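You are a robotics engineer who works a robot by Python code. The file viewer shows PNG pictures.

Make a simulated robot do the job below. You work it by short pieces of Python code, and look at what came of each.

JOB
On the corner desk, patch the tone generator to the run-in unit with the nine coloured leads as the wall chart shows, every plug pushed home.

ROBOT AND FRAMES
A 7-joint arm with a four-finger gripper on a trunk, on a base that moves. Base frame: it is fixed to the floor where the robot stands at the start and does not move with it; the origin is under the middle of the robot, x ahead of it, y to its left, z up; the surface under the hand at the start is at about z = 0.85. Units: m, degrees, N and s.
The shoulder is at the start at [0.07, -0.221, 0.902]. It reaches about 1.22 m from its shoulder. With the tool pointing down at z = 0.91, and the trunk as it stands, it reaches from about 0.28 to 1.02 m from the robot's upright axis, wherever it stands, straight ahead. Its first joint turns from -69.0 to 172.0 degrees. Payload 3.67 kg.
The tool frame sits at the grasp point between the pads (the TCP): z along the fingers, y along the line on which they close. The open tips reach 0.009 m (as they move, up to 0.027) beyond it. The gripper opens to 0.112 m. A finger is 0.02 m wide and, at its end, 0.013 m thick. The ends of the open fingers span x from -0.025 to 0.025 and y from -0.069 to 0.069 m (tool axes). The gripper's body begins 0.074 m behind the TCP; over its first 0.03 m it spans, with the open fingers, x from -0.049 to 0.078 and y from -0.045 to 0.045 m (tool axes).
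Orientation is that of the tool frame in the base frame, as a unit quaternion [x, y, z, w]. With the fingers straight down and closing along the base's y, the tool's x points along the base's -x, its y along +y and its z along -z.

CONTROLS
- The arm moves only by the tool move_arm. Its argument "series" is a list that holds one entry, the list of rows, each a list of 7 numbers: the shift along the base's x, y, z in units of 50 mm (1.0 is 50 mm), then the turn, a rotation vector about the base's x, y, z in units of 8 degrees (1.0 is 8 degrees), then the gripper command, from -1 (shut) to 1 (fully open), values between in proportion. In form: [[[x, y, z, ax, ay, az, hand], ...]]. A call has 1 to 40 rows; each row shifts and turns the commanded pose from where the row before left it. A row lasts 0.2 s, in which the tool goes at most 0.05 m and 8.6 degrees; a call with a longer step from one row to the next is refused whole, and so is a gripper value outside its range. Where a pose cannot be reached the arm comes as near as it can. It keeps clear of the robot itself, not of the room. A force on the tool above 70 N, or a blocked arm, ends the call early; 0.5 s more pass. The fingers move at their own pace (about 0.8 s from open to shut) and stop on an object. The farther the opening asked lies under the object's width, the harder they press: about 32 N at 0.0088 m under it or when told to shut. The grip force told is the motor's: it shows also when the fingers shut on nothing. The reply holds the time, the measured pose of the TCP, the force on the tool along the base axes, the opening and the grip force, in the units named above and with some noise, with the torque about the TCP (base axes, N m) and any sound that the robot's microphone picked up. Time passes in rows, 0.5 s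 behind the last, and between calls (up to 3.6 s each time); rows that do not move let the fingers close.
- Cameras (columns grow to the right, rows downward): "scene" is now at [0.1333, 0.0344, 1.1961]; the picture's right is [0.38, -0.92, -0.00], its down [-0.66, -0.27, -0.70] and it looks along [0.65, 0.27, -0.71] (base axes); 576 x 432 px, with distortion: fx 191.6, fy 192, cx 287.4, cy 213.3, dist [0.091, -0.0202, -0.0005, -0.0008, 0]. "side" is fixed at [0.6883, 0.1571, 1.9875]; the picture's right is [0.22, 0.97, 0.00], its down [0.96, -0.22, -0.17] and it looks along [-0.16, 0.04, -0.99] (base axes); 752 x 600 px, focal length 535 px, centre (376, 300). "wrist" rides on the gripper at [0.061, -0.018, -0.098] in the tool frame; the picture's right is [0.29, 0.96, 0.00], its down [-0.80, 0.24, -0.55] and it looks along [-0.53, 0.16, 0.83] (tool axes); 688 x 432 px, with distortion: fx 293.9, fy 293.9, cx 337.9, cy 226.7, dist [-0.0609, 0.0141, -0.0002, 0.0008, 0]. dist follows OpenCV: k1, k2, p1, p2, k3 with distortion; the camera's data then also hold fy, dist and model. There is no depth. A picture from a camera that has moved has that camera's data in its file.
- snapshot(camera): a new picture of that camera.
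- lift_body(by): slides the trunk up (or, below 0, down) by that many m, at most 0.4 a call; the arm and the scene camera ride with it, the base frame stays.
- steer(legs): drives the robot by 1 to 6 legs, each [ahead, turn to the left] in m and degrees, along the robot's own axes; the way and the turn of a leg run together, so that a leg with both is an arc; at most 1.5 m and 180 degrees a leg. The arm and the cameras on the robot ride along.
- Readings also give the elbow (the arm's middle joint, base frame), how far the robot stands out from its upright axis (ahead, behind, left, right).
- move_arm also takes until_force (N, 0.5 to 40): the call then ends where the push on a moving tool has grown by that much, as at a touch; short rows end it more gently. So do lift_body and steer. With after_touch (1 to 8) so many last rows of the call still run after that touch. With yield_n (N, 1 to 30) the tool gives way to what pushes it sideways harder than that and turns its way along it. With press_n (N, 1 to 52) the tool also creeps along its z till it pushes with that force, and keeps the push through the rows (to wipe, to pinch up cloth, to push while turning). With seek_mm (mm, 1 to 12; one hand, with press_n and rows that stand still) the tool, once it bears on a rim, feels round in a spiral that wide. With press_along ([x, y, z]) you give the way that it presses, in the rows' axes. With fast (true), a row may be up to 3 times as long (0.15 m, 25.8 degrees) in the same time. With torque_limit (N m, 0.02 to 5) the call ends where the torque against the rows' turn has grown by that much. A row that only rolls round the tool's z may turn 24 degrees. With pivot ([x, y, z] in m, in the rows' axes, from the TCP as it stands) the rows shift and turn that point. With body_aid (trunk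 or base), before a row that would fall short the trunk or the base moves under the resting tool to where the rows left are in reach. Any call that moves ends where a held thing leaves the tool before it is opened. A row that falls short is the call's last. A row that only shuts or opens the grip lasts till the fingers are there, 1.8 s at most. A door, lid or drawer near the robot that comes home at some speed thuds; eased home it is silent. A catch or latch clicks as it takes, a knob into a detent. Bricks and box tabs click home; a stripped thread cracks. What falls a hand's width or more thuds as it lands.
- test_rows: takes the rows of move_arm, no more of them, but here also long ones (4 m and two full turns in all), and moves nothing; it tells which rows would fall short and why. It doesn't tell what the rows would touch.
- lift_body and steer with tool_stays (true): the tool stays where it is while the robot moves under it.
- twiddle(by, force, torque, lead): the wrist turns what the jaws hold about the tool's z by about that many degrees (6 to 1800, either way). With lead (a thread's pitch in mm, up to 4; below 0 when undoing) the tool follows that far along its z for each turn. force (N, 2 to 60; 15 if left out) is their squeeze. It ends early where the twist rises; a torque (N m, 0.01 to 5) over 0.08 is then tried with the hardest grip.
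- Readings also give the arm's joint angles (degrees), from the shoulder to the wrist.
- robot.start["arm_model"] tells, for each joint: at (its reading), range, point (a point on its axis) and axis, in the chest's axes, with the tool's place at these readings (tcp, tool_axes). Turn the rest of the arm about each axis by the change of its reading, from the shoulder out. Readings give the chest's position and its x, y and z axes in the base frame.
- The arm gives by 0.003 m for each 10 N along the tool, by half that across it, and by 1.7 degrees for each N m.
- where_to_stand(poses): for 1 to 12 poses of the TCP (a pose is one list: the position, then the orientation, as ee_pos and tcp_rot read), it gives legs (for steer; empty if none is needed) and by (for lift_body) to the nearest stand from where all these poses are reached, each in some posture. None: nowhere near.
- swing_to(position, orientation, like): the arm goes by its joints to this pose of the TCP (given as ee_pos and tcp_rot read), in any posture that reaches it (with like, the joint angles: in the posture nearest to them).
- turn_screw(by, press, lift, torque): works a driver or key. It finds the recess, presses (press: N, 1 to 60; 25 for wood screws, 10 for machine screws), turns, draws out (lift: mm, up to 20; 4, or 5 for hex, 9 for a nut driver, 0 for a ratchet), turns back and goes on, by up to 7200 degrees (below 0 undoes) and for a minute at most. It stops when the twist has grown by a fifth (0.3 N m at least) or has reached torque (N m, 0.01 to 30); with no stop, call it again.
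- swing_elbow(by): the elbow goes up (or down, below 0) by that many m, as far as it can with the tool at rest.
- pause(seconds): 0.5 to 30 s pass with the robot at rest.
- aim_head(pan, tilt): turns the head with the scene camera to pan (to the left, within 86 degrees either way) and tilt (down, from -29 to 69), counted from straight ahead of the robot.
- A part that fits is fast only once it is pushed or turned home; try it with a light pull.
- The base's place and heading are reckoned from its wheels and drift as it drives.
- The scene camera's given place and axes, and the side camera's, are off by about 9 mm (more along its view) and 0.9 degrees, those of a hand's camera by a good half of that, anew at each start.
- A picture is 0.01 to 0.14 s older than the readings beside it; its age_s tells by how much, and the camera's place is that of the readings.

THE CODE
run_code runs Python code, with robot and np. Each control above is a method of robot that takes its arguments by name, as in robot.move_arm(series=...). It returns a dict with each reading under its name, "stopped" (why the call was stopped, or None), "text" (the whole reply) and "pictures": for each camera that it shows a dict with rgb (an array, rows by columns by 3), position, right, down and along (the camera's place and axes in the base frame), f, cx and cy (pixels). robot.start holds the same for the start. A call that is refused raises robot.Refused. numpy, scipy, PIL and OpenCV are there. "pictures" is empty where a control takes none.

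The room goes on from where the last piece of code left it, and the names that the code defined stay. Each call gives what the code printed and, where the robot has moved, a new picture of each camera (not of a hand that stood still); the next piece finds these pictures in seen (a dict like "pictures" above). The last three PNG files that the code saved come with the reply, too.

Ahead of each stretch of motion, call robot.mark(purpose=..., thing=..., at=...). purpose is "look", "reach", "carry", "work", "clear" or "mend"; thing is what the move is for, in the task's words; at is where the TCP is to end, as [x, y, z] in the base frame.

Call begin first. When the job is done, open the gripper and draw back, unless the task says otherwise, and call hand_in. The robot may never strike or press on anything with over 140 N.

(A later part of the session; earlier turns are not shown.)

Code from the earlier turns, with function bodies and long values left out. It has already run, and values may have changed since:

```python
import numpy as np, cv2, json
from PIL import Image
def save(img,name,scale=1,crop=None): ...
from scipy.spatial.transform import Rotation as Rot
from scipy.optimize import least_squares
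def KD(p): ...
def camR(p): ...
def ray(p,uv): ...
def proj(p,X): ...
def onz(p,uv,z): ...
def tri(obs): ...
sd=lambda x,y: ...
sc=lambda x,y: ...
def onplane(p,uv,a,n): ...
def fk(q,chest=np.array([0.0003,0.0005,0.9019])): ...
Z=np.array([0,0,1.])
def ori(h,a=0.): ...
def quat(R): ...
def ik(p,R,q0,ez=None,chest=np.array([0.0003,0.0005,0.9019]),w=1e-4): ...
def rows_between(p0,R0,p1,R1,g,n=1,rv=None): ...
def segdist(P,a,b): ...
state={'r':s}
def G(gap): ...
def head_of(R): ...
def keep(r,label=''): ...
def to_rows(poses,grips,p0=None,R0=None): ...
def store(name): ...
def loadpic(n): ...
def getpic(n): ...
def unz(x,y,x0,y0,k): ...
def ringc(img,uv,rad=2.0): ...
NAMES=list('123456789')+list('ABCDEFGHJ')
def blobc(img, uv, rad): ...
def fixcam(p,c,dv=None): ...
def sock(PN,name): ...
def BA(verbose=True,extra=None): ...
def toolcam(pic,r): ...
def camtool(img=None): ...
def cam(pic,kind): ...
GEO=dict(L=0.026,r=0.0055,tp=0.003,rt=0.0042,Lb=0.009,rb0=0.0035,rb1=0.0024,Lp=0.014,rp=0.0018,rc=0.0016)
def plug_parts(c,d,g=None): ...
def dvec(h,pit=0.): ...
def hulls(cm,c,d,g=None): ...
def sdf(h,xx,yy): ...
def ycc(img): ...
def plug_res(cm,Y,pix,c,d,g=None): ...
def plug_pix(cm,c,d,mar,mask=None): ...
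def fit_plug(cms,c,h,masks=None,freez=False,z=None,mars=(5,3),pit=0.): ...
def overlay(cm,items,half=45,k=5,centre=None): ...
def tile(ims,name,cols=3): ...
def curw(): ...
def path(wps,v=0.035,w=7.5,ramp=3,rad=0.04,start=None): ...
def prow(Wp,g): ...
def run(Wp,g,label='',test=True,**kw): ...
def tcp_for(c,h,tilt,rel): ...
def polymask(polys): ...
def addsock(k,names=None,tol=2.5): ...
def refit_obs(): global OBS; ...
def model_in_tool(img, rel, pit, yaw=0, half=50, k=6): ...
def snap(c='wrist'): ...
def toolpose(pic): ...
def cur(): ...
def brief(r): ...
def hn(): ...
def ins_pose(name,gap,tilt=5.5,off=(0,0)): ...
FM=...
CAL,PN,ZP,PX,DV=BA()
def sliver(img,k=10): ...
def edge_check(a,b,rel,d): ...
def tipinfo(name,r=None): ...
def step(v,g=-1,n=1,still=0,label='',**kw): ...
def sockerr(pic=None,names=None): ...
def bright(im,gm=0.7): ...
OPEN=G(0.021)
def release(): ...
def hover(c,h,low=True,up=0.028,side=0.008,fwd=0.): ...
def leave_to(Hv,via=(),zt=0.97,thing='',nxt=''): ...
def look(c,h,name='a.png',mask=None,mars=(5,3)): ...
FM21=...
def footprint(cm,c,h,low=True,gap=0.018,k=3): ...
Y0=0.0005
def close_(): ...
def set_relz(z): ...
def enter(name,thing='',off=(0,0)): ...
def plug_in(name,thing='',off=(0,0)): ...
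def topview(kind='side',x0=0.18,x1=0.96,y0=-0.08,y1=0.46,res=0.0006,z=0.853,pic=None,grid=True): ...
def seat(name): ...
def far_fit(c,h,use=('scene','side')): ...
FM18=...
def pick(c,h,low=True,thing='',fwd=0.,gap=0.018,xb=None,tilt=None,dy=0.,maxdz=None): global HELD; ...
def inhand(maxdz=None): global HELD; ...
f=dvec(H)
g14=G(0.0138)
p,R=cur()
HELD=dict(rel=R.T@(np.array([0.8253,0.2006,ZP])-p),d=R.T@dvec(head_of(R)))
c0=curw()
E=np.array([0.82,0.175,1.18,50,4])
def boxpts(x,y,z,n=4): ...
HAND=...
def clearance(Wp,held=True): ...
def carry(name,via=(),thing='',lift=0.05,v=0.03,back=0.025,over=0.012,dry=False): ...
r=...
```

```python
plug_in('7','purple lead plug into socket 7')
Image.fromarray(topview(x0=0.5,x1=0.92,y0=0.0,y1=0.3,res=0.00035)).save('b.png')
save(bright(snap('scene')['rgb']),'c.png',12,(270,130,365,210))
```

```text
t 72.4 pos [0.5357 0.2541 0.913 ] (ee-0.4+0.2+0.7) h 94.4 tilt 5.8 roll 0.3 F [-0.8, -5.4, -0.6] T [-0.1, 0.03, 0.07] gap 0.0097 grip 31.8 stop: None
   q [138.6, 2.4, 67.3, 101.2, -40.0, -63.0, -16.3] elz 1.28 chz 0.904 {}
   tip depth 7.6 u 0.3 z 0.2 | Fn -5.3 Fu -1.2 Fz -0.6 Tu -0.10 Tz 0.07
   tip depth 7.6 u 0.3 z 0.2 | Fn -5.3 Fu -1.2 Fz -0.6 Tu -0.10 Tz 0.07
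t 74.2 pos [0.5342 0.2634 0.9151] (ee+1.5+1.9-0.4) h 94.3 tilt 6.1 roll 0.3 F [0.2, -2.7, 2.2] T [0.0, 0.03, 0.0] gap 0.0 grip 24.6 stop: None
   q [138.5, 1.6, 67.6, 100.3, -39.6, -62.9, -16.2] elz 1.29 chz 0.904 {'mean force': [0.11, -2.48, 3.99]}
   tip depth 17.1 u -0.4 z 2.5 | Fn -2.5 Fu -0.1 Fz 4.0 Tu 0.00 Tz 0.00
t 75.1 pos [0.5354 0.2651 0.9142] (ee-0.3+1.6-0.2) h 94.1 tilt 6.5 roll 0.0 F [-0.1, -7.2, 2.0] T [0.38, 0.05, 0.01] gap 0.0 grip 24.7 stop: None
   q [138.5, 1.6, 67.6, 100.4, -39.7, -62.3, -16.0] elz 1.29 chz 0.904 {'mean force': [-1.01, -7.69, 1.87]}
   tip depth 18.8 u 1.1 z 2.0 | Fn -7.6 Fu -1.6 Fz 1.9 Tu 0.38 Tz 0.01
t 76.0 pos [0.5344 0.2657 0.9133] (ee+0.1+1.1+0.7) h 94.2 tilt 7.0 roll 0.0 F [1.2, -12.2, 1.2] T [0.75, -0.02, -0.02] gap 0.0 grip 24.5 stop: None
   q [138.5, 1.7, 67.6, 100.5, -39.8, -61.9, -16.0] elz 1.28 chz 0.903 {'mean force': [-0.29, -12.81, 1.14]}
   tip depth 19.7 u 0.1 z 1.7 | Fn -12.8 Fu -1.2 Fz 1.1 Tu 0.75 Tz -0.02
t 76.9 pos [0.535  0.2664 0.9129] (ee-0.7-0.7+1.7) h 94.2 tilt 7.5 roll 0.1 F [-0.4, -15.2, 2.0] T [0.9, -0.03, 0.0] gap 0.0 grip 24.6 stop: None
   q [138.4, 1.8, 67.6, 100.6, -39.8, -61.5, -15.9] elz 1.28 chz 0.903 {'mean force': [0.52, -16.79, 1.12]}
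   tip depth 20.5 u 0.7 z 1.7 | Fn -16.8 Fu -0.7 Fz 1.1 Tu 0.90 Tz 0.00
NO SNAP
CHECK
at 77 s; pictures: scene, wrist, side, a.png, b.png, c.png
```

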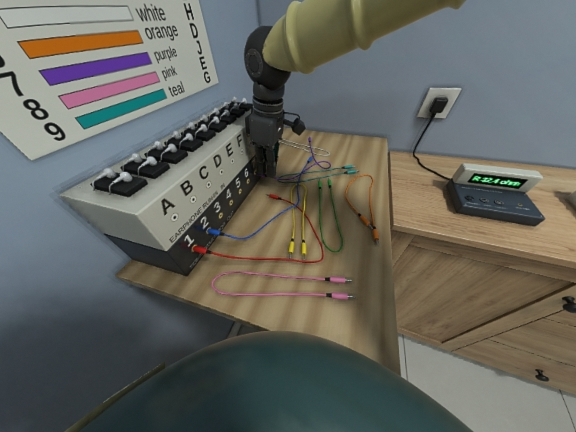

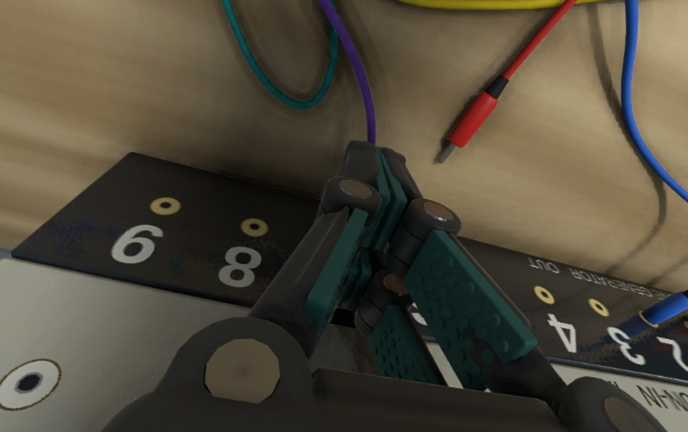

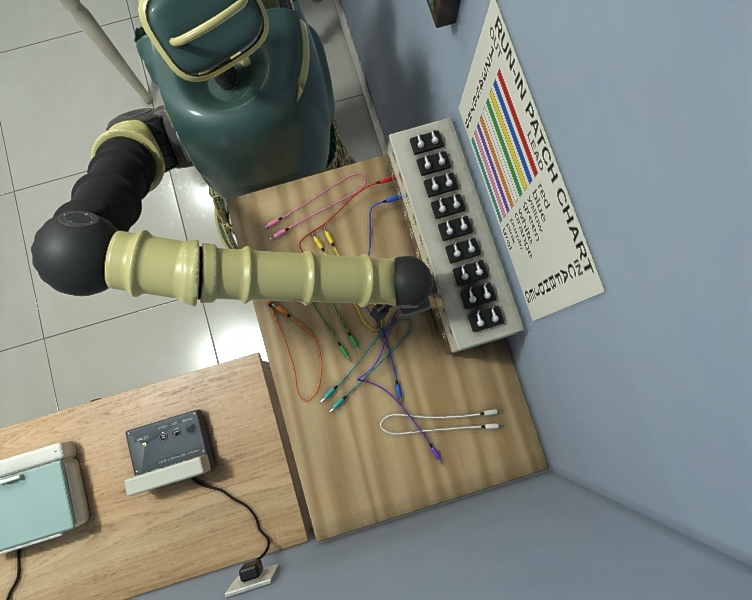

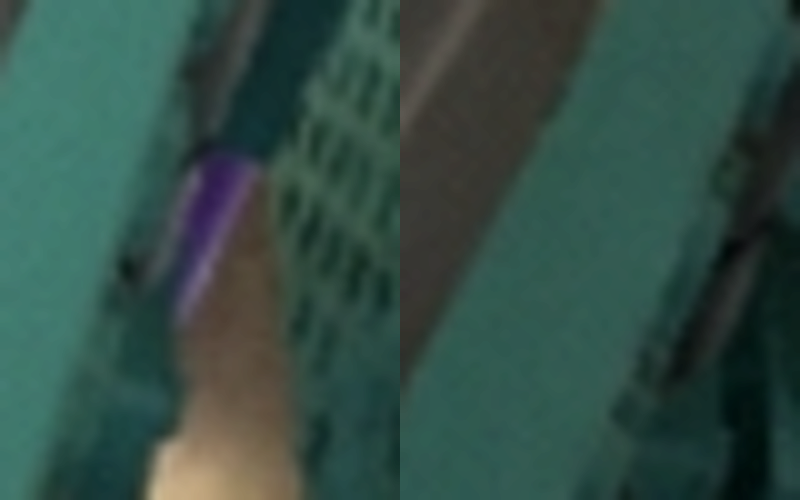

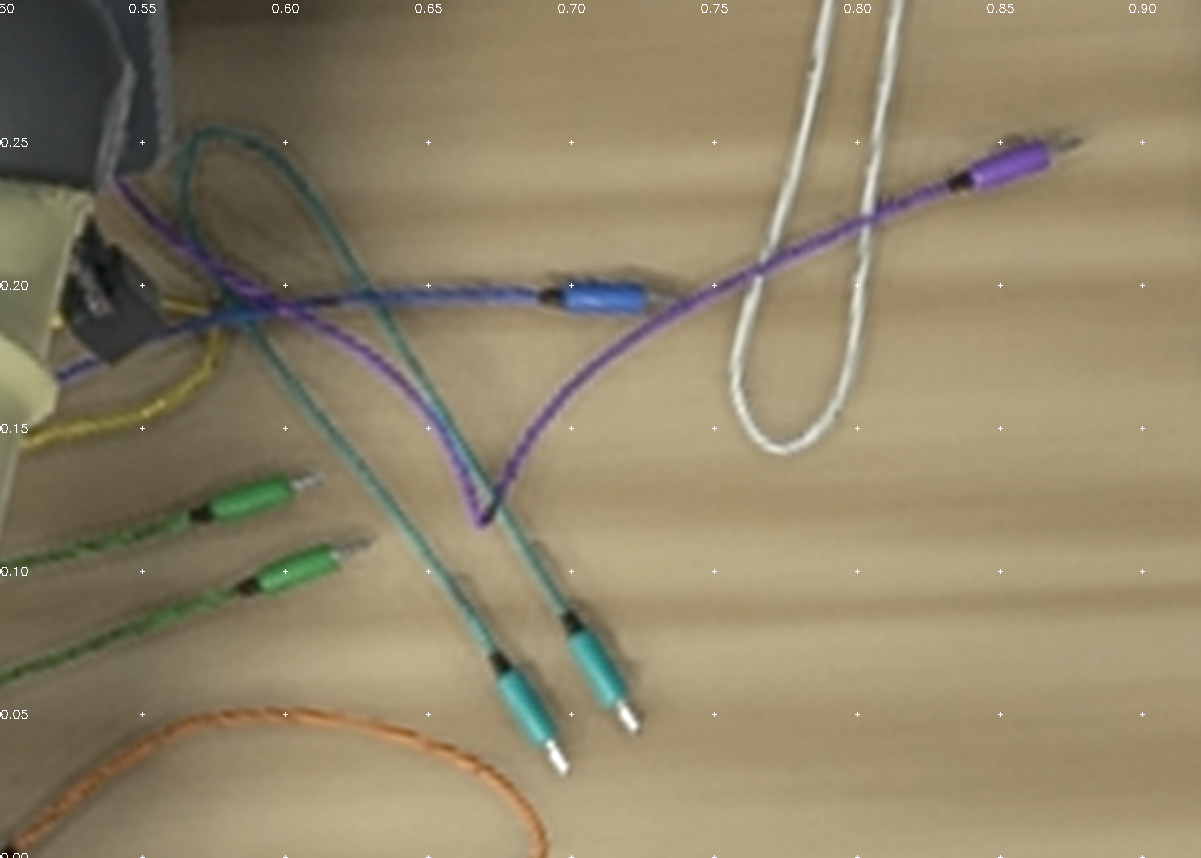

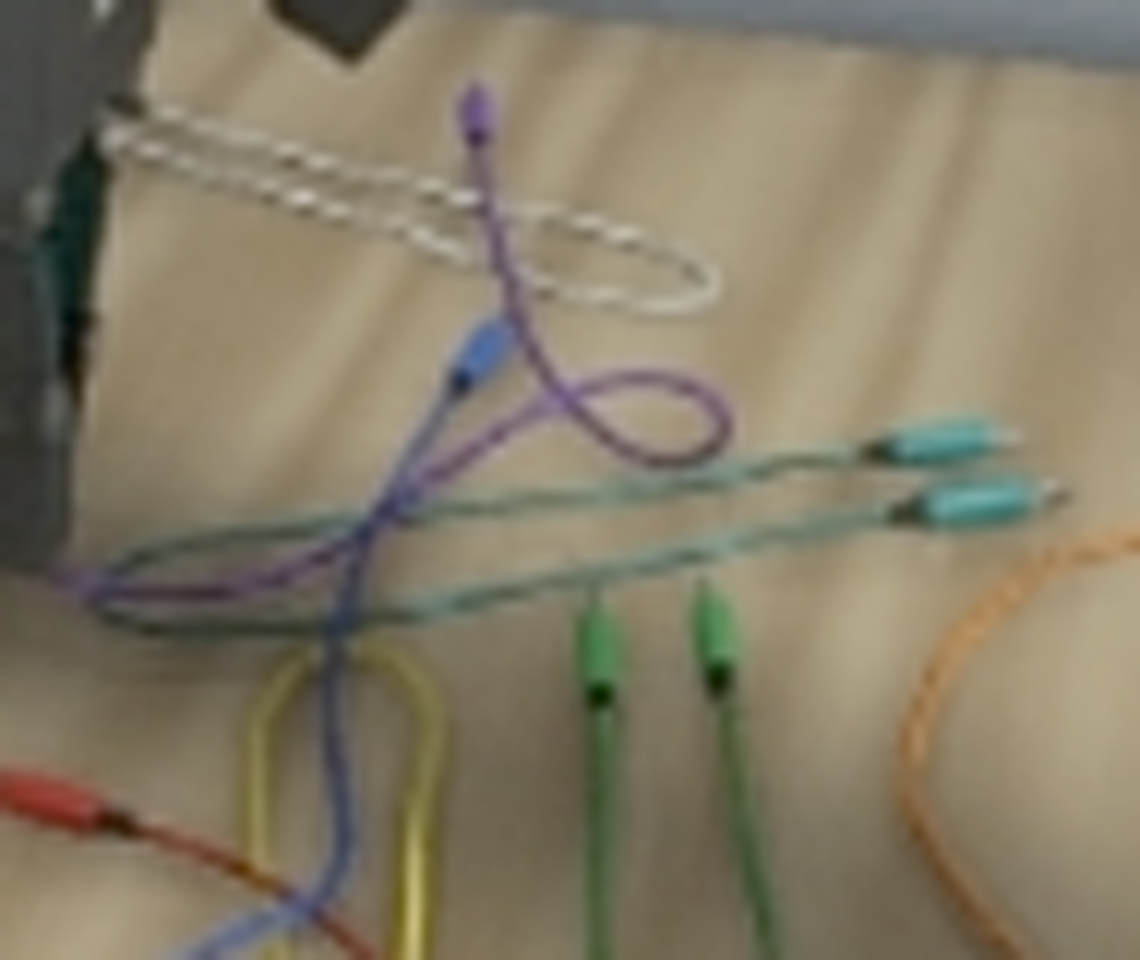

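```python
n=dvec(hn())
robot.mark(purpose='mend',thing='purple lead plug in socket 7',at=(cur()[0]-n*0.009+Z*0.002).tolist())
rows=[list((-n*0.005+Z*0.002)/0.05)+[0,0,0,-1],list((-n*0.009)/0.05)+[0,0,0,G(0.012)],[0,0,0,0,0,0,G(0.024)]]
r=keep(robot.move_arm(series=[[[float(x) for x in r_] for r_ in rows]]),'mend');tipinfo('7');print(sockerr())
w=snap();cm=cam(w,'wrist')
im=overlay(dict(cm,rgb=bright(cm['rgb'],0.55)),[(sock(PN,'7')-n*GEO['L']/2,n)],60,7)
im2=overlay(dict(cm,rgb=bright(cm['rgb'],0.55)),[],60,7,centre=proj(cm,sock(PN,'7')-n*GEO['L']/2))
tile([im,im2],'a.png')
```

```text
t 77.9 pos [0.5345 0.2567 0.915 ] (ee-0.1+0.2+1.2) h 94.2 tilt 5.6 roll 0.1 F [0.9, -0.7, 1.2] T [-0.01, 0.02, 0.04] gap 0.0233 grip 0.1 stop: None
   q [138.6, 2.2, 67.6, 101.0, -40.3, -63.2, -15.8] elz 1.29 chz 0.903 {}
   tip depth 10.2 u -0.4 z 2.0 | Fn -0.8 Fu 0.8 Fz 1.2 Tu -0.01 Tz 0.04
[('2', [-0.0, -0.7]), ('3', [1.1, 0.6]), ('8', [-0.7, -0.6]), ('9', [-0.9, -0.9]), ('J', [-1.0, -0.8])]
at 78 s; pictures: scene, wrist, side, a.png
```

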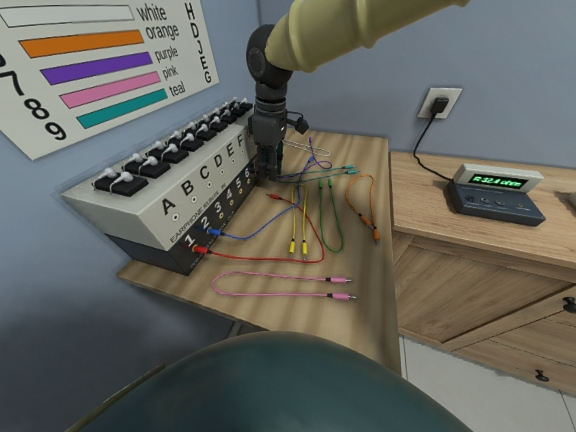

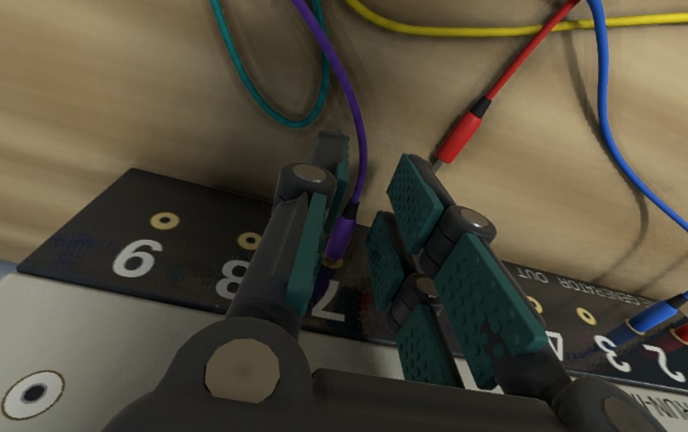

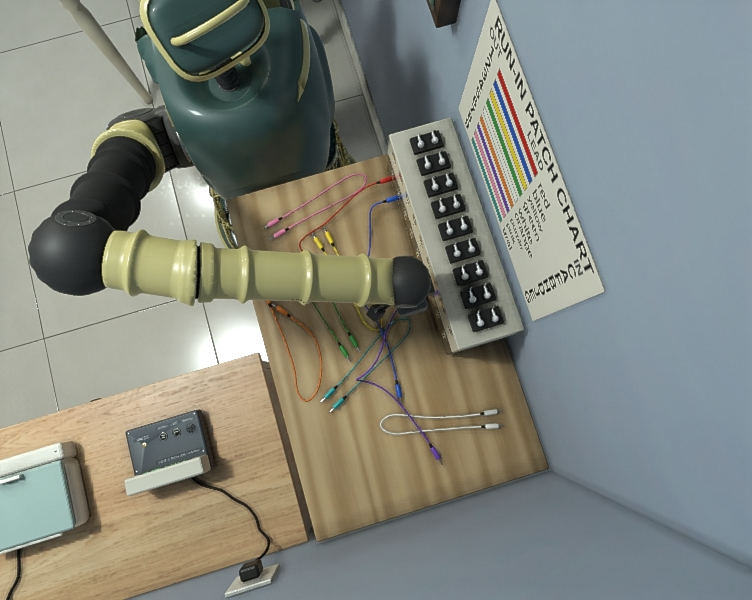

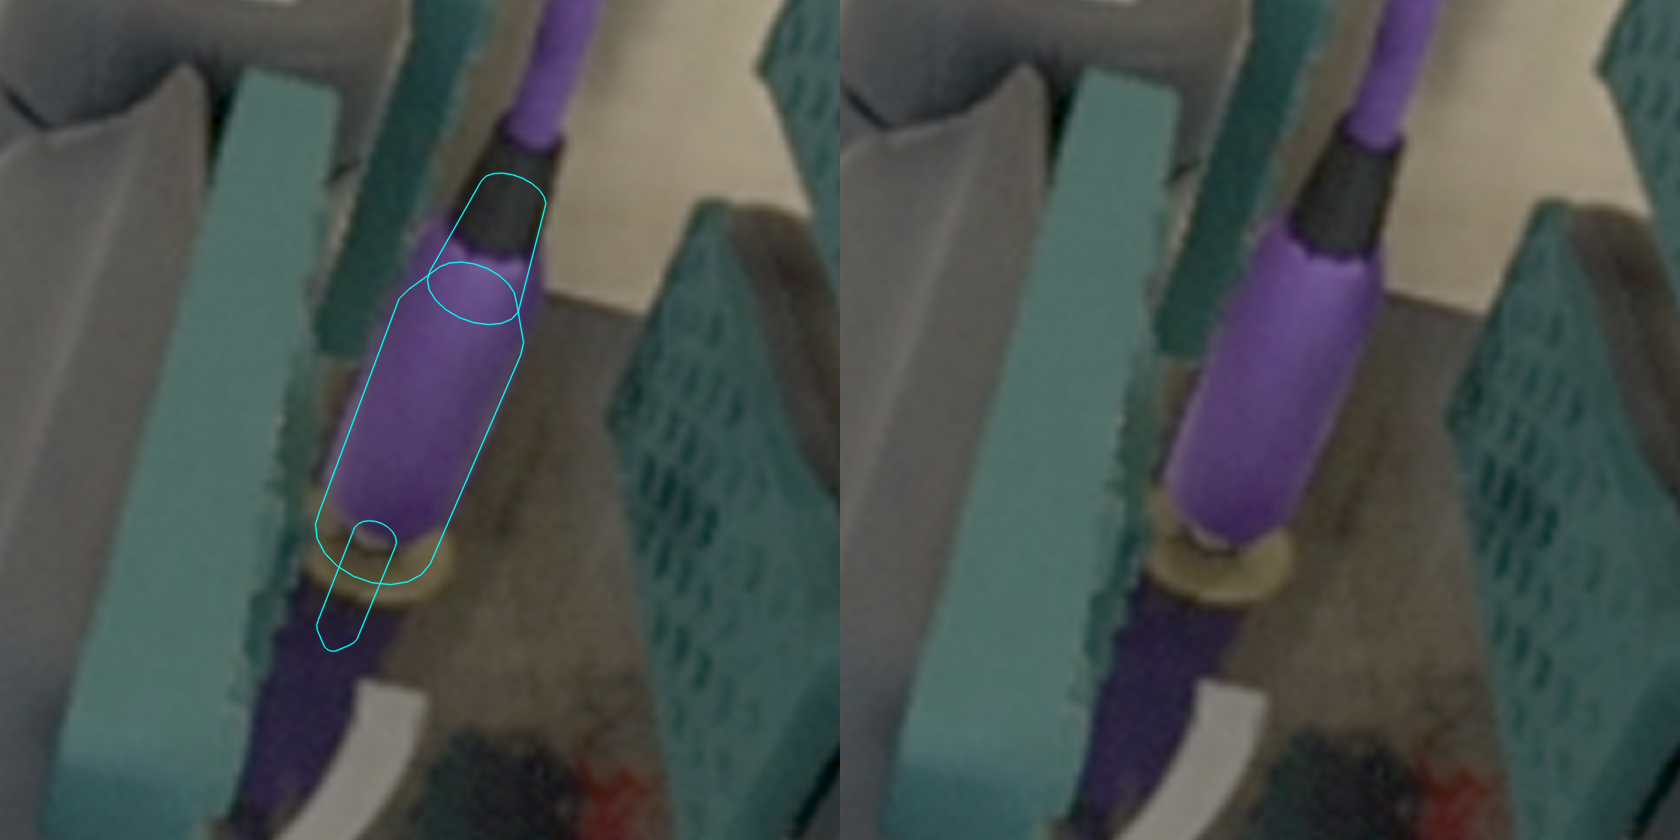

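```python
def seat(name,target=0.019):
    n=dvec(hn());d=tipinfo(name);heard=[]
    F0=max(0,-np.array(state['r']['force'])@n)
    r=step(n*(target-d-F0/2900),n=5,still=2,label='push');d=tipinfo(name);heard.append(r.get('heard'))
    for k in range(3):
        Fn=-np.array(r['mean force'])@n;Tu=np.array(r['ft_torque'])@dvec(hn()-90)
        if r['finger_gap']<0.008: print('GRIP LOST');return False
        if any(h_ and 'snap' in h_ for h_ in heard) or Fn>22 or Tu>0.1: break
        r=step(n*0.002,n=2,still=2,label='push');d=tipinfo(name);heard.append(r.get('heard'))
    Fn=-np.array(r['mean force'])@n
    if not any(h_ and 'snap' in h_ for h_ in heard): print('NO SNAP');return False
    r=step(-n*((Fn+4)/3100),n=3,still=2,label='pull');d2=tipinfo(name)
    Fp=np.array(r['mean force'])@n
    return bool(Fp>2 and d-d2<0.0016)
best=min((np.sum(plug_res(cm,ycc(cm['rgb']),plug_pix(cm,sock(PN,'7')-n*(GEO['L']/2+0.005),n,5,FM21),sock(PN,'7')-n*(GEO['L']/2+o),n)**2),o) for o in np.arange(0,0.009,0.0005));print(best)
cpl=sock(PN,'7')-n*(GEO['L']/2+best[1]);rel=np.array([-0.026,Y0,0.019]);tl=8.
T=np.r_[tcp_for(cpl,hn(),tl,rel),hn(),tl];print(T,curw())
robot.mark(purpose='mend',thing='purple lead plug in socket 7',at=T[:3].tolist())
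r=run(path([T],v=0.005,w=2,ramp=1),G(0.02),'regrip')
p,R=cur();HELD=dict(rel=R.T@(cpl-p),d=R.T@n);print(HELD)
if close_():
    state['tilt']=tl;print(seat('7',0.0185))
```

```text
(np.float64(53250.72512820766), np.float64(0.0055))
[ 0.5349  0.2563  0.9061 94.1486  8.    ] [ 0.5345  0.2567  0.915  94.1575  5.6342]
t 78.9 pos [0.5372 0.2567 0.906 ] (ee-2.6+0.1+0.0) h 94.2 tilt 8.2 roll 0.2 F [0.5, -1.3, -0.7] T [0.0, 0.01, 0.01] gap 0.0197 grip 0.0 stop: None
   q [137.8, 3.2, 67.4, 102.3, -40.7, -60.3, -15.7] elz 1.28 chz 0.903 {}
{'rel': array([-0.0257,  0.0028,  0.0189]), 'd': array([-0.9897, -0.0006,  0.1428])}
t 79.7 pos [0.5373 0.2565 0.9059] (ee-2.6+0.1+0.0) h 94.2 tilt 8.2 roll 0.2 F [0.0, -0.8, -0.5] T [-0.02, 0.03, 0.0] gap 0.0104 grip 32.1 stop: None
   q [137.8, 3.2, 67.4, 102.3, -40.7, -60.3, -15.7] elz 1.28 chz 0.903 {'mean force': [0.07, -0.01, 0.22]}
   tip depth 7.8 u 0.1 z -0.1 | Fn -0.0 Fu 0.1 Fz 0.2 Tu -0.02 Tz 0.00
t 81.7 pos [0.5345 0.2612 0.9054] (ee+1.1+1.6+0.5) h 94.4 tilt 7.6 roll 0.3 F [-1.2, -16.6, 0.8] T [-0.26, 0.01, 0.1] gap 0.0104 grip 31.8 stop: None
   q [137.8, 2.3, 67.5, 101.4, -40.4, -61.0, -15.8] elz 1.28 chz 0.903 {'mean force': [-1.47, -17.33, 1.09], 'heard': 'snap'}
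   tip depth 12.5 u -2.6 z -1.2 | Fn -17.2 Fu -2.7 Fz 1.1 Tu -0.26 Tz 0.10
t 82.8 pos [0.5339 0.2615 0.9055] (ee+1.6+1.0-0.1) h 94.3 tilt 8.2 roll 0.2 F [-0.9, 3.0, -0.7] T [0.07, 0.0, 0.02] gap 0.0104 grip 31.3 stop: None
   q [137.8, 2.8, 67.4, 102.0, -40.5, -60.2, -15.8] elz 1.28 chz 0.904 {'mean force': [-0.48, 2.26, 0.23]}
   tip depth 13.0 u -3.1 z -0.5 | Fn 2.3 Fu -0.3 Fz 0.2 Tu 0.07 Tz 0.02
True
at 83 s; pictures: scene, wrist, side, a.png
```

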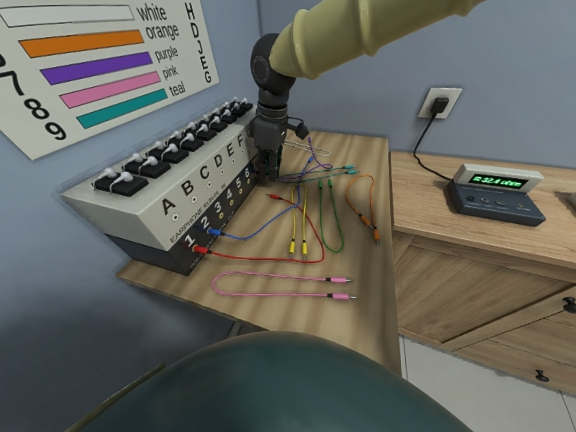

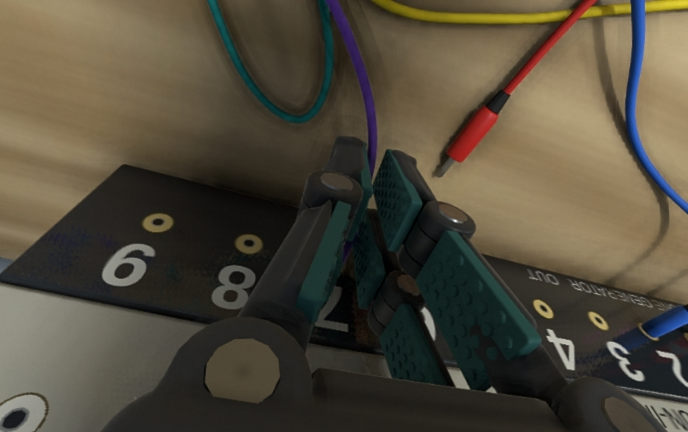

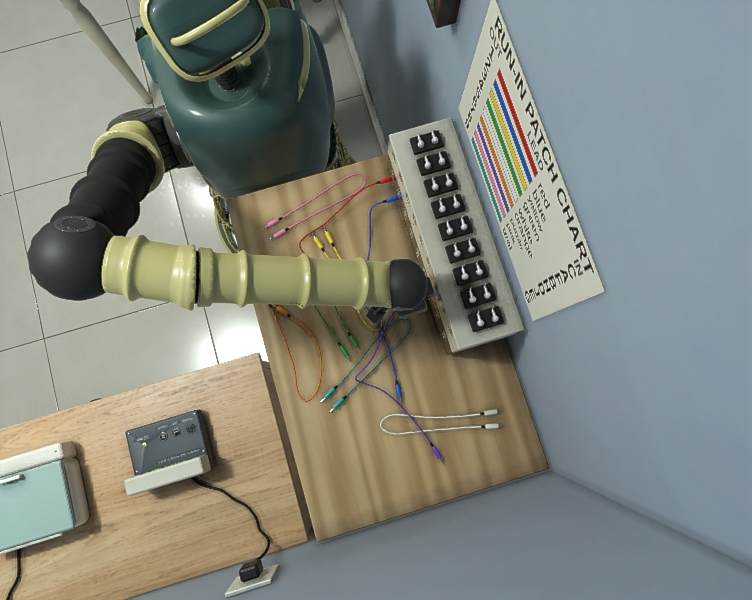

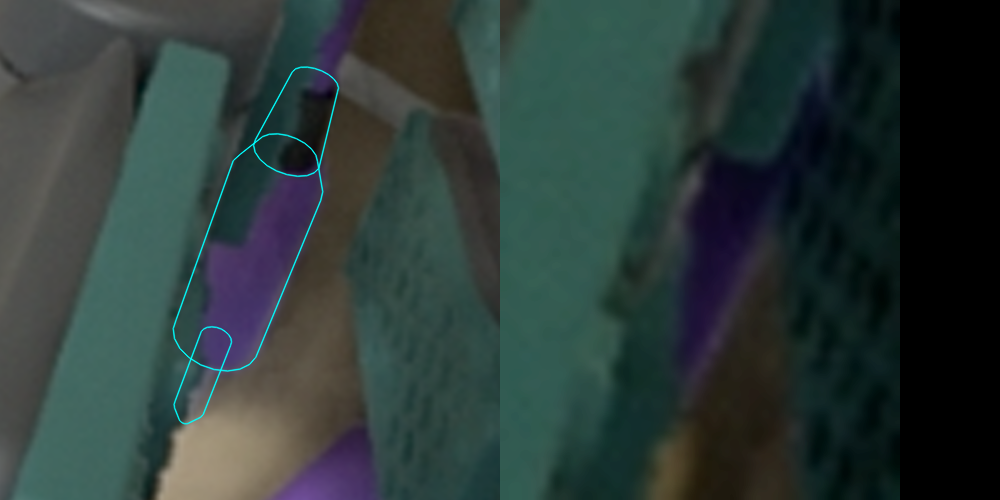

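```python
USED={'1','2','7'};TL=2.8
def vis_pose(pic=None,verbose=True):
    pic=pic or snap();cm=cam(pic,'wrist');ob=[]
    ee=np.array(state['r']['ee_pos']);p0,R0=toolpose(pic);t0=(ee-p0)/2
    cm0=dict(cm,position=cm['position']+t0)
    for nme in NAMES:
        if nme in USED or nme==state.get('target'): continue
        X=sock(PN,nme);v=X-cm0['position'];dist=np.linalg.norm(v)
        if v@cm0['along']/dist<0.5 or dist>0.33: continue
        g_=proj(cm0,X)
        if not(12<g_[0]<676 and 12<g_[1]<420): continue
        x,y=int(round(g_[0])),int(round(g_[1]))
        if FM[y-3:y+4,x-3:x+4].any(): continue
        rad=max(1.8,294*0.0028/dist);Y=cv2.cvtColor(pic['rgb'],cv2.COLOR_RGB2GRAY).astype(np.float32)
        # template of ring with dark hole, drawn in perspective
        u=dvec(hn()-90);a=np.linspace(0,2*np.pi,16,endpoint=False);circ=np.outer(np.cos(a),u)+np.outer(np.sin(a),Z)
        inn=np.vstack([proj(cm0,X+circ*0.0008),proj(cm0,X+circ*0.0013)])-g_;out=np.vstack([proj(cm0,X+circ*0.0032),proj(cm0,X+circ*0.004)])-g_
        dd=np.arange(-5,5.01,0.25);DX,DY=np.meshgrid(dd,dd);P=g_+np.c_[DX.ravel(),DY.ravel()]
        sm=lambda O:cv2.remap(Y,(P[:,None,0]+O[None,:,0]).astype(np.float32),(P[:,None,1]+O[None,:,1]).astype(np.float32),cv2.INTER_LINEAR)
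        so,si=sm(out),sm(inn);score=(so.mean(1)-0.7*so.std(1)-si.mean(1))/(so.mean(1)+5);i=score.argmax()
        if score[i]>0.2: ob.append((nme,X,P[i],score[i]))
    if not ob:
        if verbose: print('   no sockets seen')
        return p0+t0,R0
    def mk(x):
        dR=Rot.from_rotvec(x[3:]).as_matrix();M=dR@camR(cm0)
        return dict(cm0,position=cm0['position']+x[:3],right=M[:,0],down=M[:,1],along=M[:,2]),dR
    f=lambda x:np.r_[((proj(mk(x)[0],np.array([o[1] for o in ob]))-np.array([o[2] for o in ob]))/0.35).ravel(),x[:3]/0.0008,x[3:]/0.002]
    rr=least_squares(f,np.zeros(6),loss='soft_l1',f_scale=1.5,x_scale=0.001);c_,dR=mk(rr.x)
    R=dR@R0;p=c_['position']-R@camtool()['position']
    if verbose: print('   vis: cam->true',((p-p0)*1000).round(1),'ee->true',((p-ee)*1000).round(1),[(o[0],(e*0.35).round(1).tolist()) for o,e in zip(ob,rr.fun[:2*len(ob)].reshape(-1,2))])
    return p,R
def cur():
    if state.get('near'):
        key=id(state['r'])
        if state.get('vkey')!=key: state['vp']=vis_pose(verbose=False);state['vkey']=key
        return state['vp']
    return toolpose(snap())
state['near']=True;state['target']='7';vis_pose();tipinfo('7')
def hover(c,h,low=True,up=0.028,side=0.008,fwd=0.,tilt=None):
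    tilt=(TL if low else 0.) if tilt is None else tilt;xb=-0.029 if low else -0.022
    p=tcp_for(c,h,tilt,[xb+fwd,side,0.025]);p[2]=0.8765+0.00042*abs(tilt)+up
    return np.r_[p,h,tilt]
def leave_to(Hv,via=(),zt=0.97,thing='',nxt='',up=0.045,back=0.008):
    c0=curw();n=dvec(hn())
    a=c0+np.r_[-n*back+Z*up,0,0]
    b=Hv.copy();b[2]=max(zt,Hv[2]+0.03)
    wps=[a]+[np.array(v_,float) for v_ in via]+[b,Hv]
    Wp=path(wps,v=0.04,rad=0.05);cl=clearance(Wp,False);print('clear',cl)
    t=robot.test_rows(series=[prow(Wp,OPEN)[:40]])['text']
    if 'every row is in reach' not in t or cl[4:].min()<8: print('TEST:',t);raise RuntimeError('not run')
    robot.mark(purpose='clear',thing=thing,at=a[:3].tolist())
    release();state['relpic']=snap();state['relpose']=cur()
    robot.mark(purpose='reach',thing=nxt,at=Hv[:3].tolist())
    Wp=path(wps,v=0.04,rad=0.05);rows=prow(Wp,OPEN);state['near']=False
    for i in range(0,len(rows),40):
        r=robot.move_arm(series=[rows[i:i+40]]);state['h']=Wp[min(i+39,len(Wp)-1)][3];keep(r,'hover')
        if r['stopped']: break
    return r
def seated_view(name):
    cm=cam(state['relpic'],'wrist');p,R=state['relpose'];ct=camtool();M=R@camR(ct)
    cm=dict(cm,position=p+R@ct['position'],right=M[:,0],down=M[:,1],along=M[:,2],rgb=bright(cm['rgb'],0.55));n=dvec(hn())
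    return overlay(cm,[(sock(PN,name)-n*GEO['L']/2,n)],52,5)
def footprint(cm,c,h,low=True,gap=0.018,k=3,xb=None):
    xb=(-0.029 if low else -0.022) if xb is None else xb
    p=tcp_for(c,h,0,[xb,0.0006,0.025]);R=ori(h,0)
    im=cv2.resize(bright(cm['rgb'],0.8),None,fx=k,fy=k,interpolation=cv2.INTER_CUBIC)
    P2=lambda X:np.round((proj(cm,X)*k+(k-1)/2)*8).astype(np.int32)
    for x0,x1 in((-0.026,-0.006),(0.004,0.024)):
        for sg in(-1,1):
            X=np.array([p+R@[x,0.0006+sg*y,0.026] for x,y in((x0,gap/2),(x1,gap/2),(x1,gap/2+0.013),(x0,gap/2+0.013))]);X[:,2]=0.8525
            cv2.polylines(im,[P2(X)],True,(255,255,255),1,cv2.LINE_AA,3)
    for kk,h_ in hulls(cm,c,dvec(h)):
        if kk!='cable': cv2.polylines(im,[np.round((h_*k+(k-1)/2)*8).astype(np.int32)],True,(0,255,255),1,cv2.LINE_AA,3)
    return im[40*k:300*k,230*k:490*k]
C,H=far_fit([0.358,0.095],199,('scene',))
r=leave_to(hover(C,H),via=[[0.50,0.18,0.985,120,5]],thing='purple lead plug in socket 7',nxt='yellow lead plug')
C,H,cm=look(C,H);tile([footprint(cm,C,H,k=3),seated_view('7')],'a.png')
```

```text
vis: cam->true [ 0.6 -0.2  0.4] ee->true [-0.9 -1.2  0.4] [('3', [-0.2, -0.2]), ('4', [-0.1, -0.1]), ('8', [0.4, 0.0]), ('9', [0.4, 0.0]), ('J', [-0.3, 0.1])]
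   tip depth 12.8 u -2.4 z -0.1 | Fn 2.3 Fu -0.3 Fz 0.2 Tu 0.07 Tz 0.02
far fit [0.36   0.095  0.8553] h 202.0 err 4.9
clear [  6  10  34  52  65  74  80  84  88  93  98 104 111 115 110 100  74  54  47]
t 83.4 pos [0.5354 0.26   0.9054] (ee+1.1+0.2+0.5) h 94.3 tilt 8.3 roll 0.1 F [0.5, 0.4, -0.2] T [0.0, 0.01, 0.0] gap 0.0208 grip 0.1 stop: None
   q [137.8, 2.9, 67.4, 102.0, -40.5, -60.2, -15.9] elz 1.28 chz 0.904 {'mean force': [-0.37, 1.23, -0.15]}
t 87.5 pos [0.3846 0.1137 0.9058] (ee-0.3+0.2+1.0) h -158.2 tilt 2.6 roll -0.1 F [0.4, 0.2, -0.1] T [0.03, -0.03, -0.01] gap 0.0208 grip 0.1 stop: None
   q [124.0, 18.3, 90.5, 126.0, -54.3, -80.9, -97.0] elz 1.19 chz 0.904 {}
plug [0.36   0.0966 0.8553] h 201.3 err 7.1 moved [-0.   1.6  0. ] in tool [-0.0269  0.0068  0.0518]
at 88 s; pictures: scene, wrist, side, a.png
```

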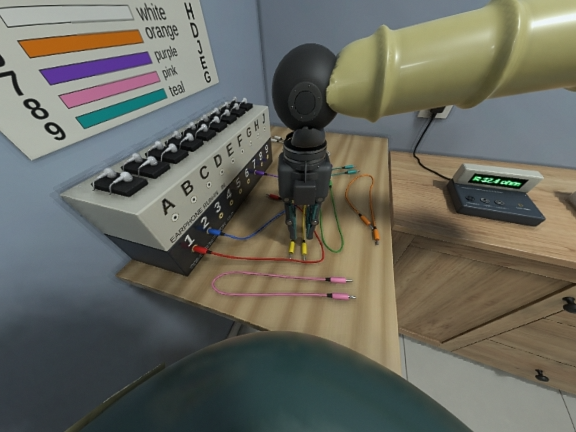

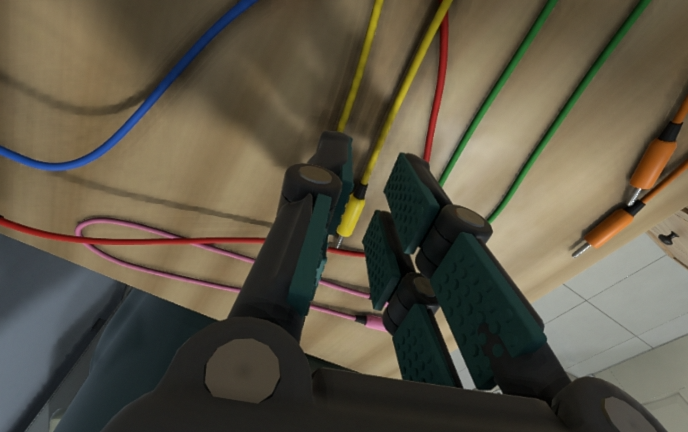

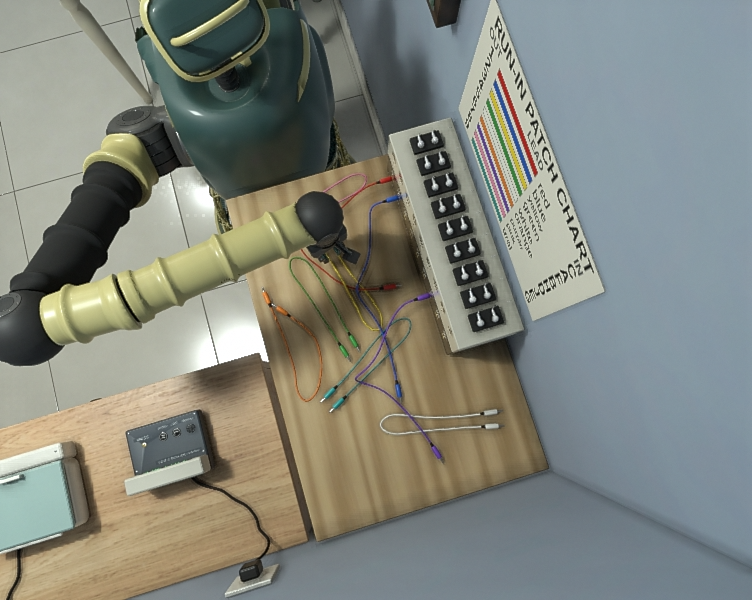

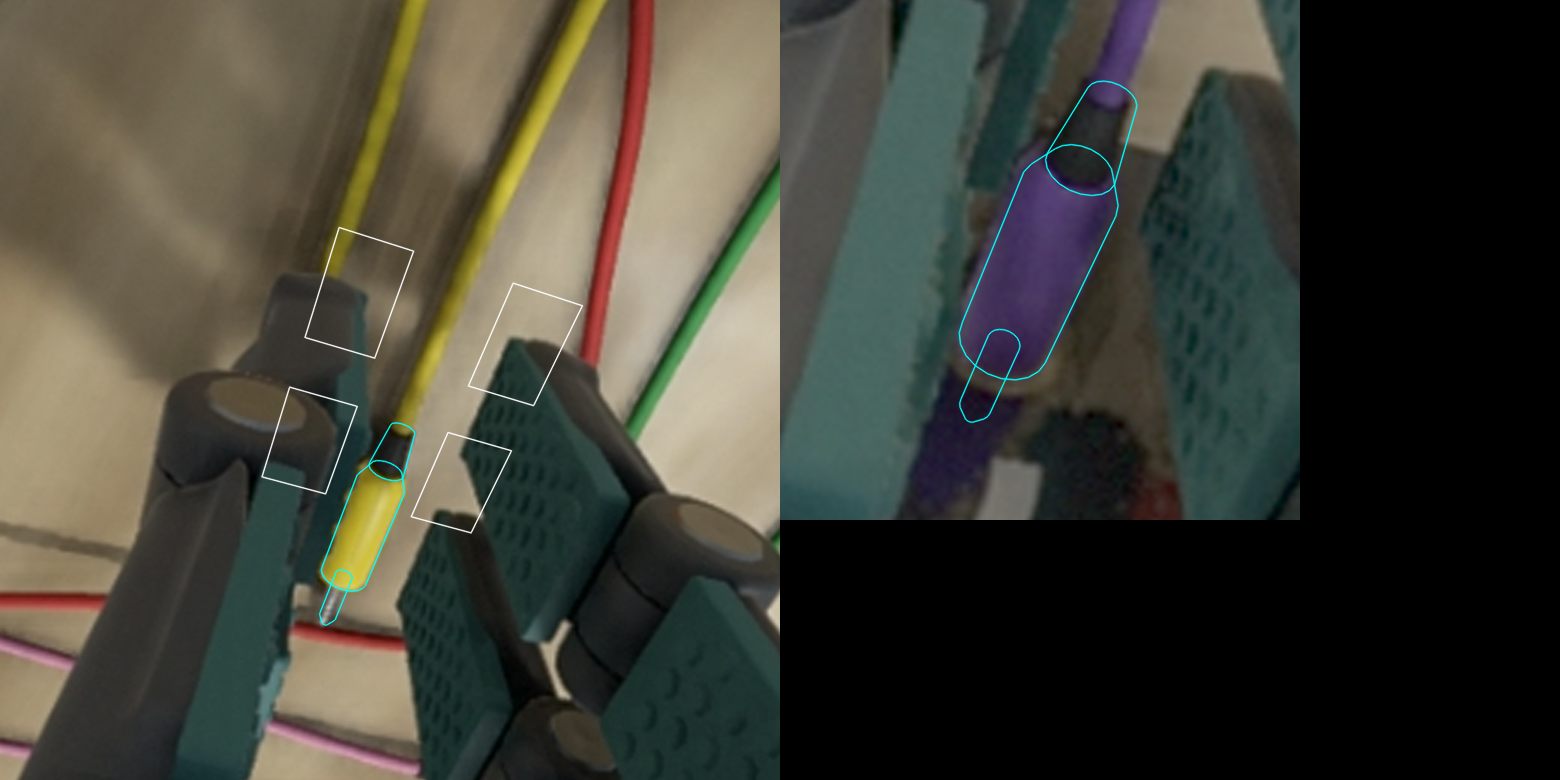

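```python
c2_,h2_=far_fit([0.352,0.121],200,('scene',));c1_,_=far_fit(C,H,('scene',));print(ori(H).T@(c2_-c1_))
def maskfor(gap):
    # finger outline shifts about 1.2 px per mm of half-opening change
    k=int(round(max(0,0.018-gap)*1000*1.3));m=FM18.copy()
    for i in range(1,k+1): m[:,i:]|=FM18[:,:-i]&(np.arange(688)[None,:-i]<361);m[:,:-i]|=FM18[:,i:]
    return m
def pick(c,h,low=True,thing='',fwd=0.,gap=0.018,xb=None,tilt=None,dy=0.,maxdz=None,force=3.):
    tilt=(TL if low else 0.) if tilt is None else tilt;xb=(-0.029 if low else -0.022) if xb is None else xb
    g=tcp_for(c,h,tilt,[xb,Y0+dy,0.025]);zt=0.8765+0.00042*abs(tilt);g[2]=zt;f=dvec(h)
    W1=path([np.r_[g+f*fwd+Z*0.014,h,tilt],np.r_[g+f*fwd+Z*0.002,h,tilt]],v=0.005,ramp=1,rad=0.004)
    W2=np.array([np.r_[g+f*fwd+Z*(0.002-0.0007*(i+1)),h,tilt] for i in range(11)])
    rows=prow(np.vstack([W1,W2]),G(gap));kw={}
    if fwd:
        rows+=[[float(x) for x in list(-f*fwd/3/0.05)+[0,0,0,G(gap)]] for i in range(3)];kw=dict(after_touch=3)
    robot.mark(purpose='reach',thing=thing,at=g.tolist())
    r=keep(robot.move_arm(series=[rows],until_force=force,**kw),'touch');state['h']=h
    state['pk']=dict(c=c,h=h,zt=zt,tilt=tilt,low=low,gap=gap)
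    return inhand(maxdz)
def inhand(maxdz=None):
    global HELD
    k=state['pk'];c,h,zt=k['c'],k['h'],k['zt'];r=state['r']
    pre=snap();p,R=toolpose(pre);dz=(p[2]+r['ee_pos'][2])/2-zt;print('   touch dz %.1f (cam %.1f)'%(dz*1000,(p[2]-zt)*1000))
    cp=cam(pre,'wrist');c1,h1,_,e=fit_plug([cp],c,h,[maskfor(k['gap'])],mars=(4,3));rel=R.T@(c1-p)
    print('   in hand',rel*1000,'yaw %.1f err %.1f moved'%((h1-head_of(R)+180)%360-180,e),((c1-c)*1000).round(1))
    state['pre']=overlay(dict(cp,rgb=bright(cp['rgb'])),[(c1,dvec(h1))],50,5)
    HELD=dict(rel=rel,d=ori(0,k['tilt']).T@dvec(0))
    tl=np.radians(k['tilt']);zphys=0.0268-0.0053+((0.024-rel[0])*np.sin(tl) if tl>0 else (-0.026-rel[0])*np.sin(tl))
    print('   z by vision %.1f by touch %.1f'%(rel[2]*1000,zphys*1000))
    set_relz(zphys+(0.4*dz if dz<0.0012 else dz))
    if dz>(maxdz or (0.0012 if k['low'] else 0.0028)) or abs(rel[1])>0.0045:
        print('NOT CLOSING');tile([state['pre']],'a.png');return False
    return close_()
print(pick(C,H,True,'yellow lead plug',gap=0.0165,dy=-0.001))
```

```text
far fit [0.3541 0.121  0.8553] h 194.0 err 5.6
far fit [0.3603 0.0951 0.8553] h 200.5 err 4.9
[ 0.0037 -0.0264  0.    ]
t 89.9 pos [0.3895 0.1064 0.8803] (ee-1.8+2.4-0.1) h -158.7 tilt 3.2 roll -0.0 F [-0.2, -0.5, 0.2] T [0.02, 0.01, 0.0] gap 0.0167 grip 0.1 stop: stopped in row 9: the force on the tool changed by as much as was asked; the commanded pose now lies on the row's line, as far along as the tool got
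   q [122.9, 18.7, 88.3, 127.4, -56.2, -79.1, -96.6] elz 1.18 chz 0.904 {'stopped in row 9': "the force on the tool changed by as much as was asked; the commanded pose now lies on the row's line, as far along as the tool got"}
   touch dz 2.6 (cam 2.7)
   in hand [-31.8946   0.5286  26.889 ] yaw 0.8 err 8.2 moved [-1.4 -2.8  0. ]
   z by vision 26.9 by touch 24.2
rel [-31.8448   0.5     26.8212]
NOT CLOSING
False
at 90 s; pictures: scene, wrist, side, a.png
```

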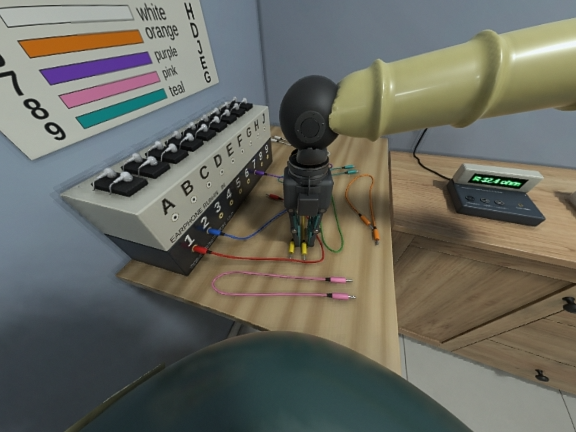

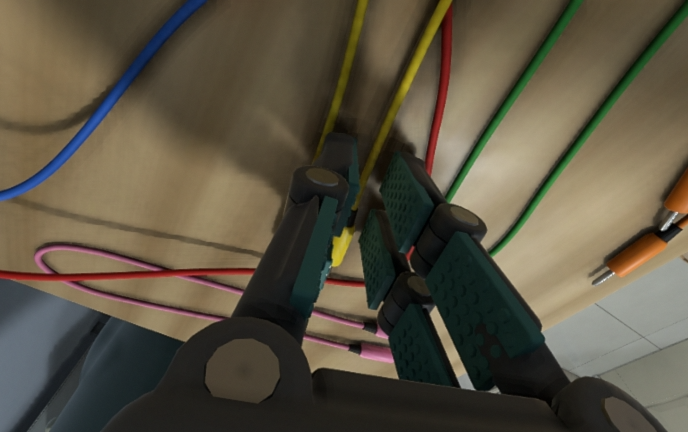

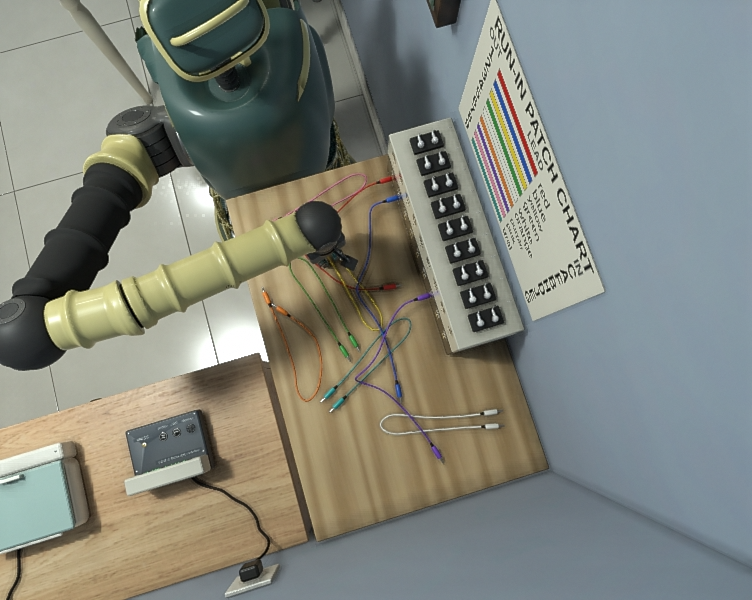

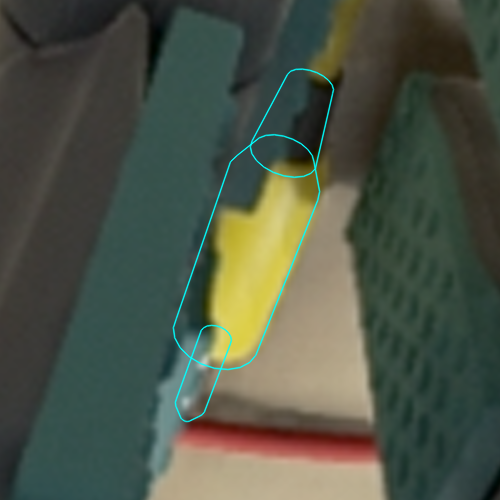

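```python
pre=snap();cp=cam(pre,'wrist');p,R=toolpose(pre)
for uv in [(345,75),(331,120),(322,147),(441,90),(434,135),(429,170),(412,252)]: print(uv,(R.T@(onz(cp,uv,0.852)-p)*1000).round(1))
save(bright(pre['rgb']),'a.png',5,(260,60,500,290))
save(bright(snap('scene')['rgb']),'b.png',14,(275,205,345,270))
```

```text
(345, 75) [ 46.8 -20.3  25.8]
(331, 120) [ 28.8 -20.8  26.8]
(322, 147) [ 16.5 -21.4  27.5]
(441, 90) [52.6 17.  25.4]
(434, 135) [35.6 22.7 26.4]
(429, 170) [20.2 28.1 27.2]
(412, 252) [-27.9  42.1  29.9]
at 90 s; pictures: a.png, b.png
```

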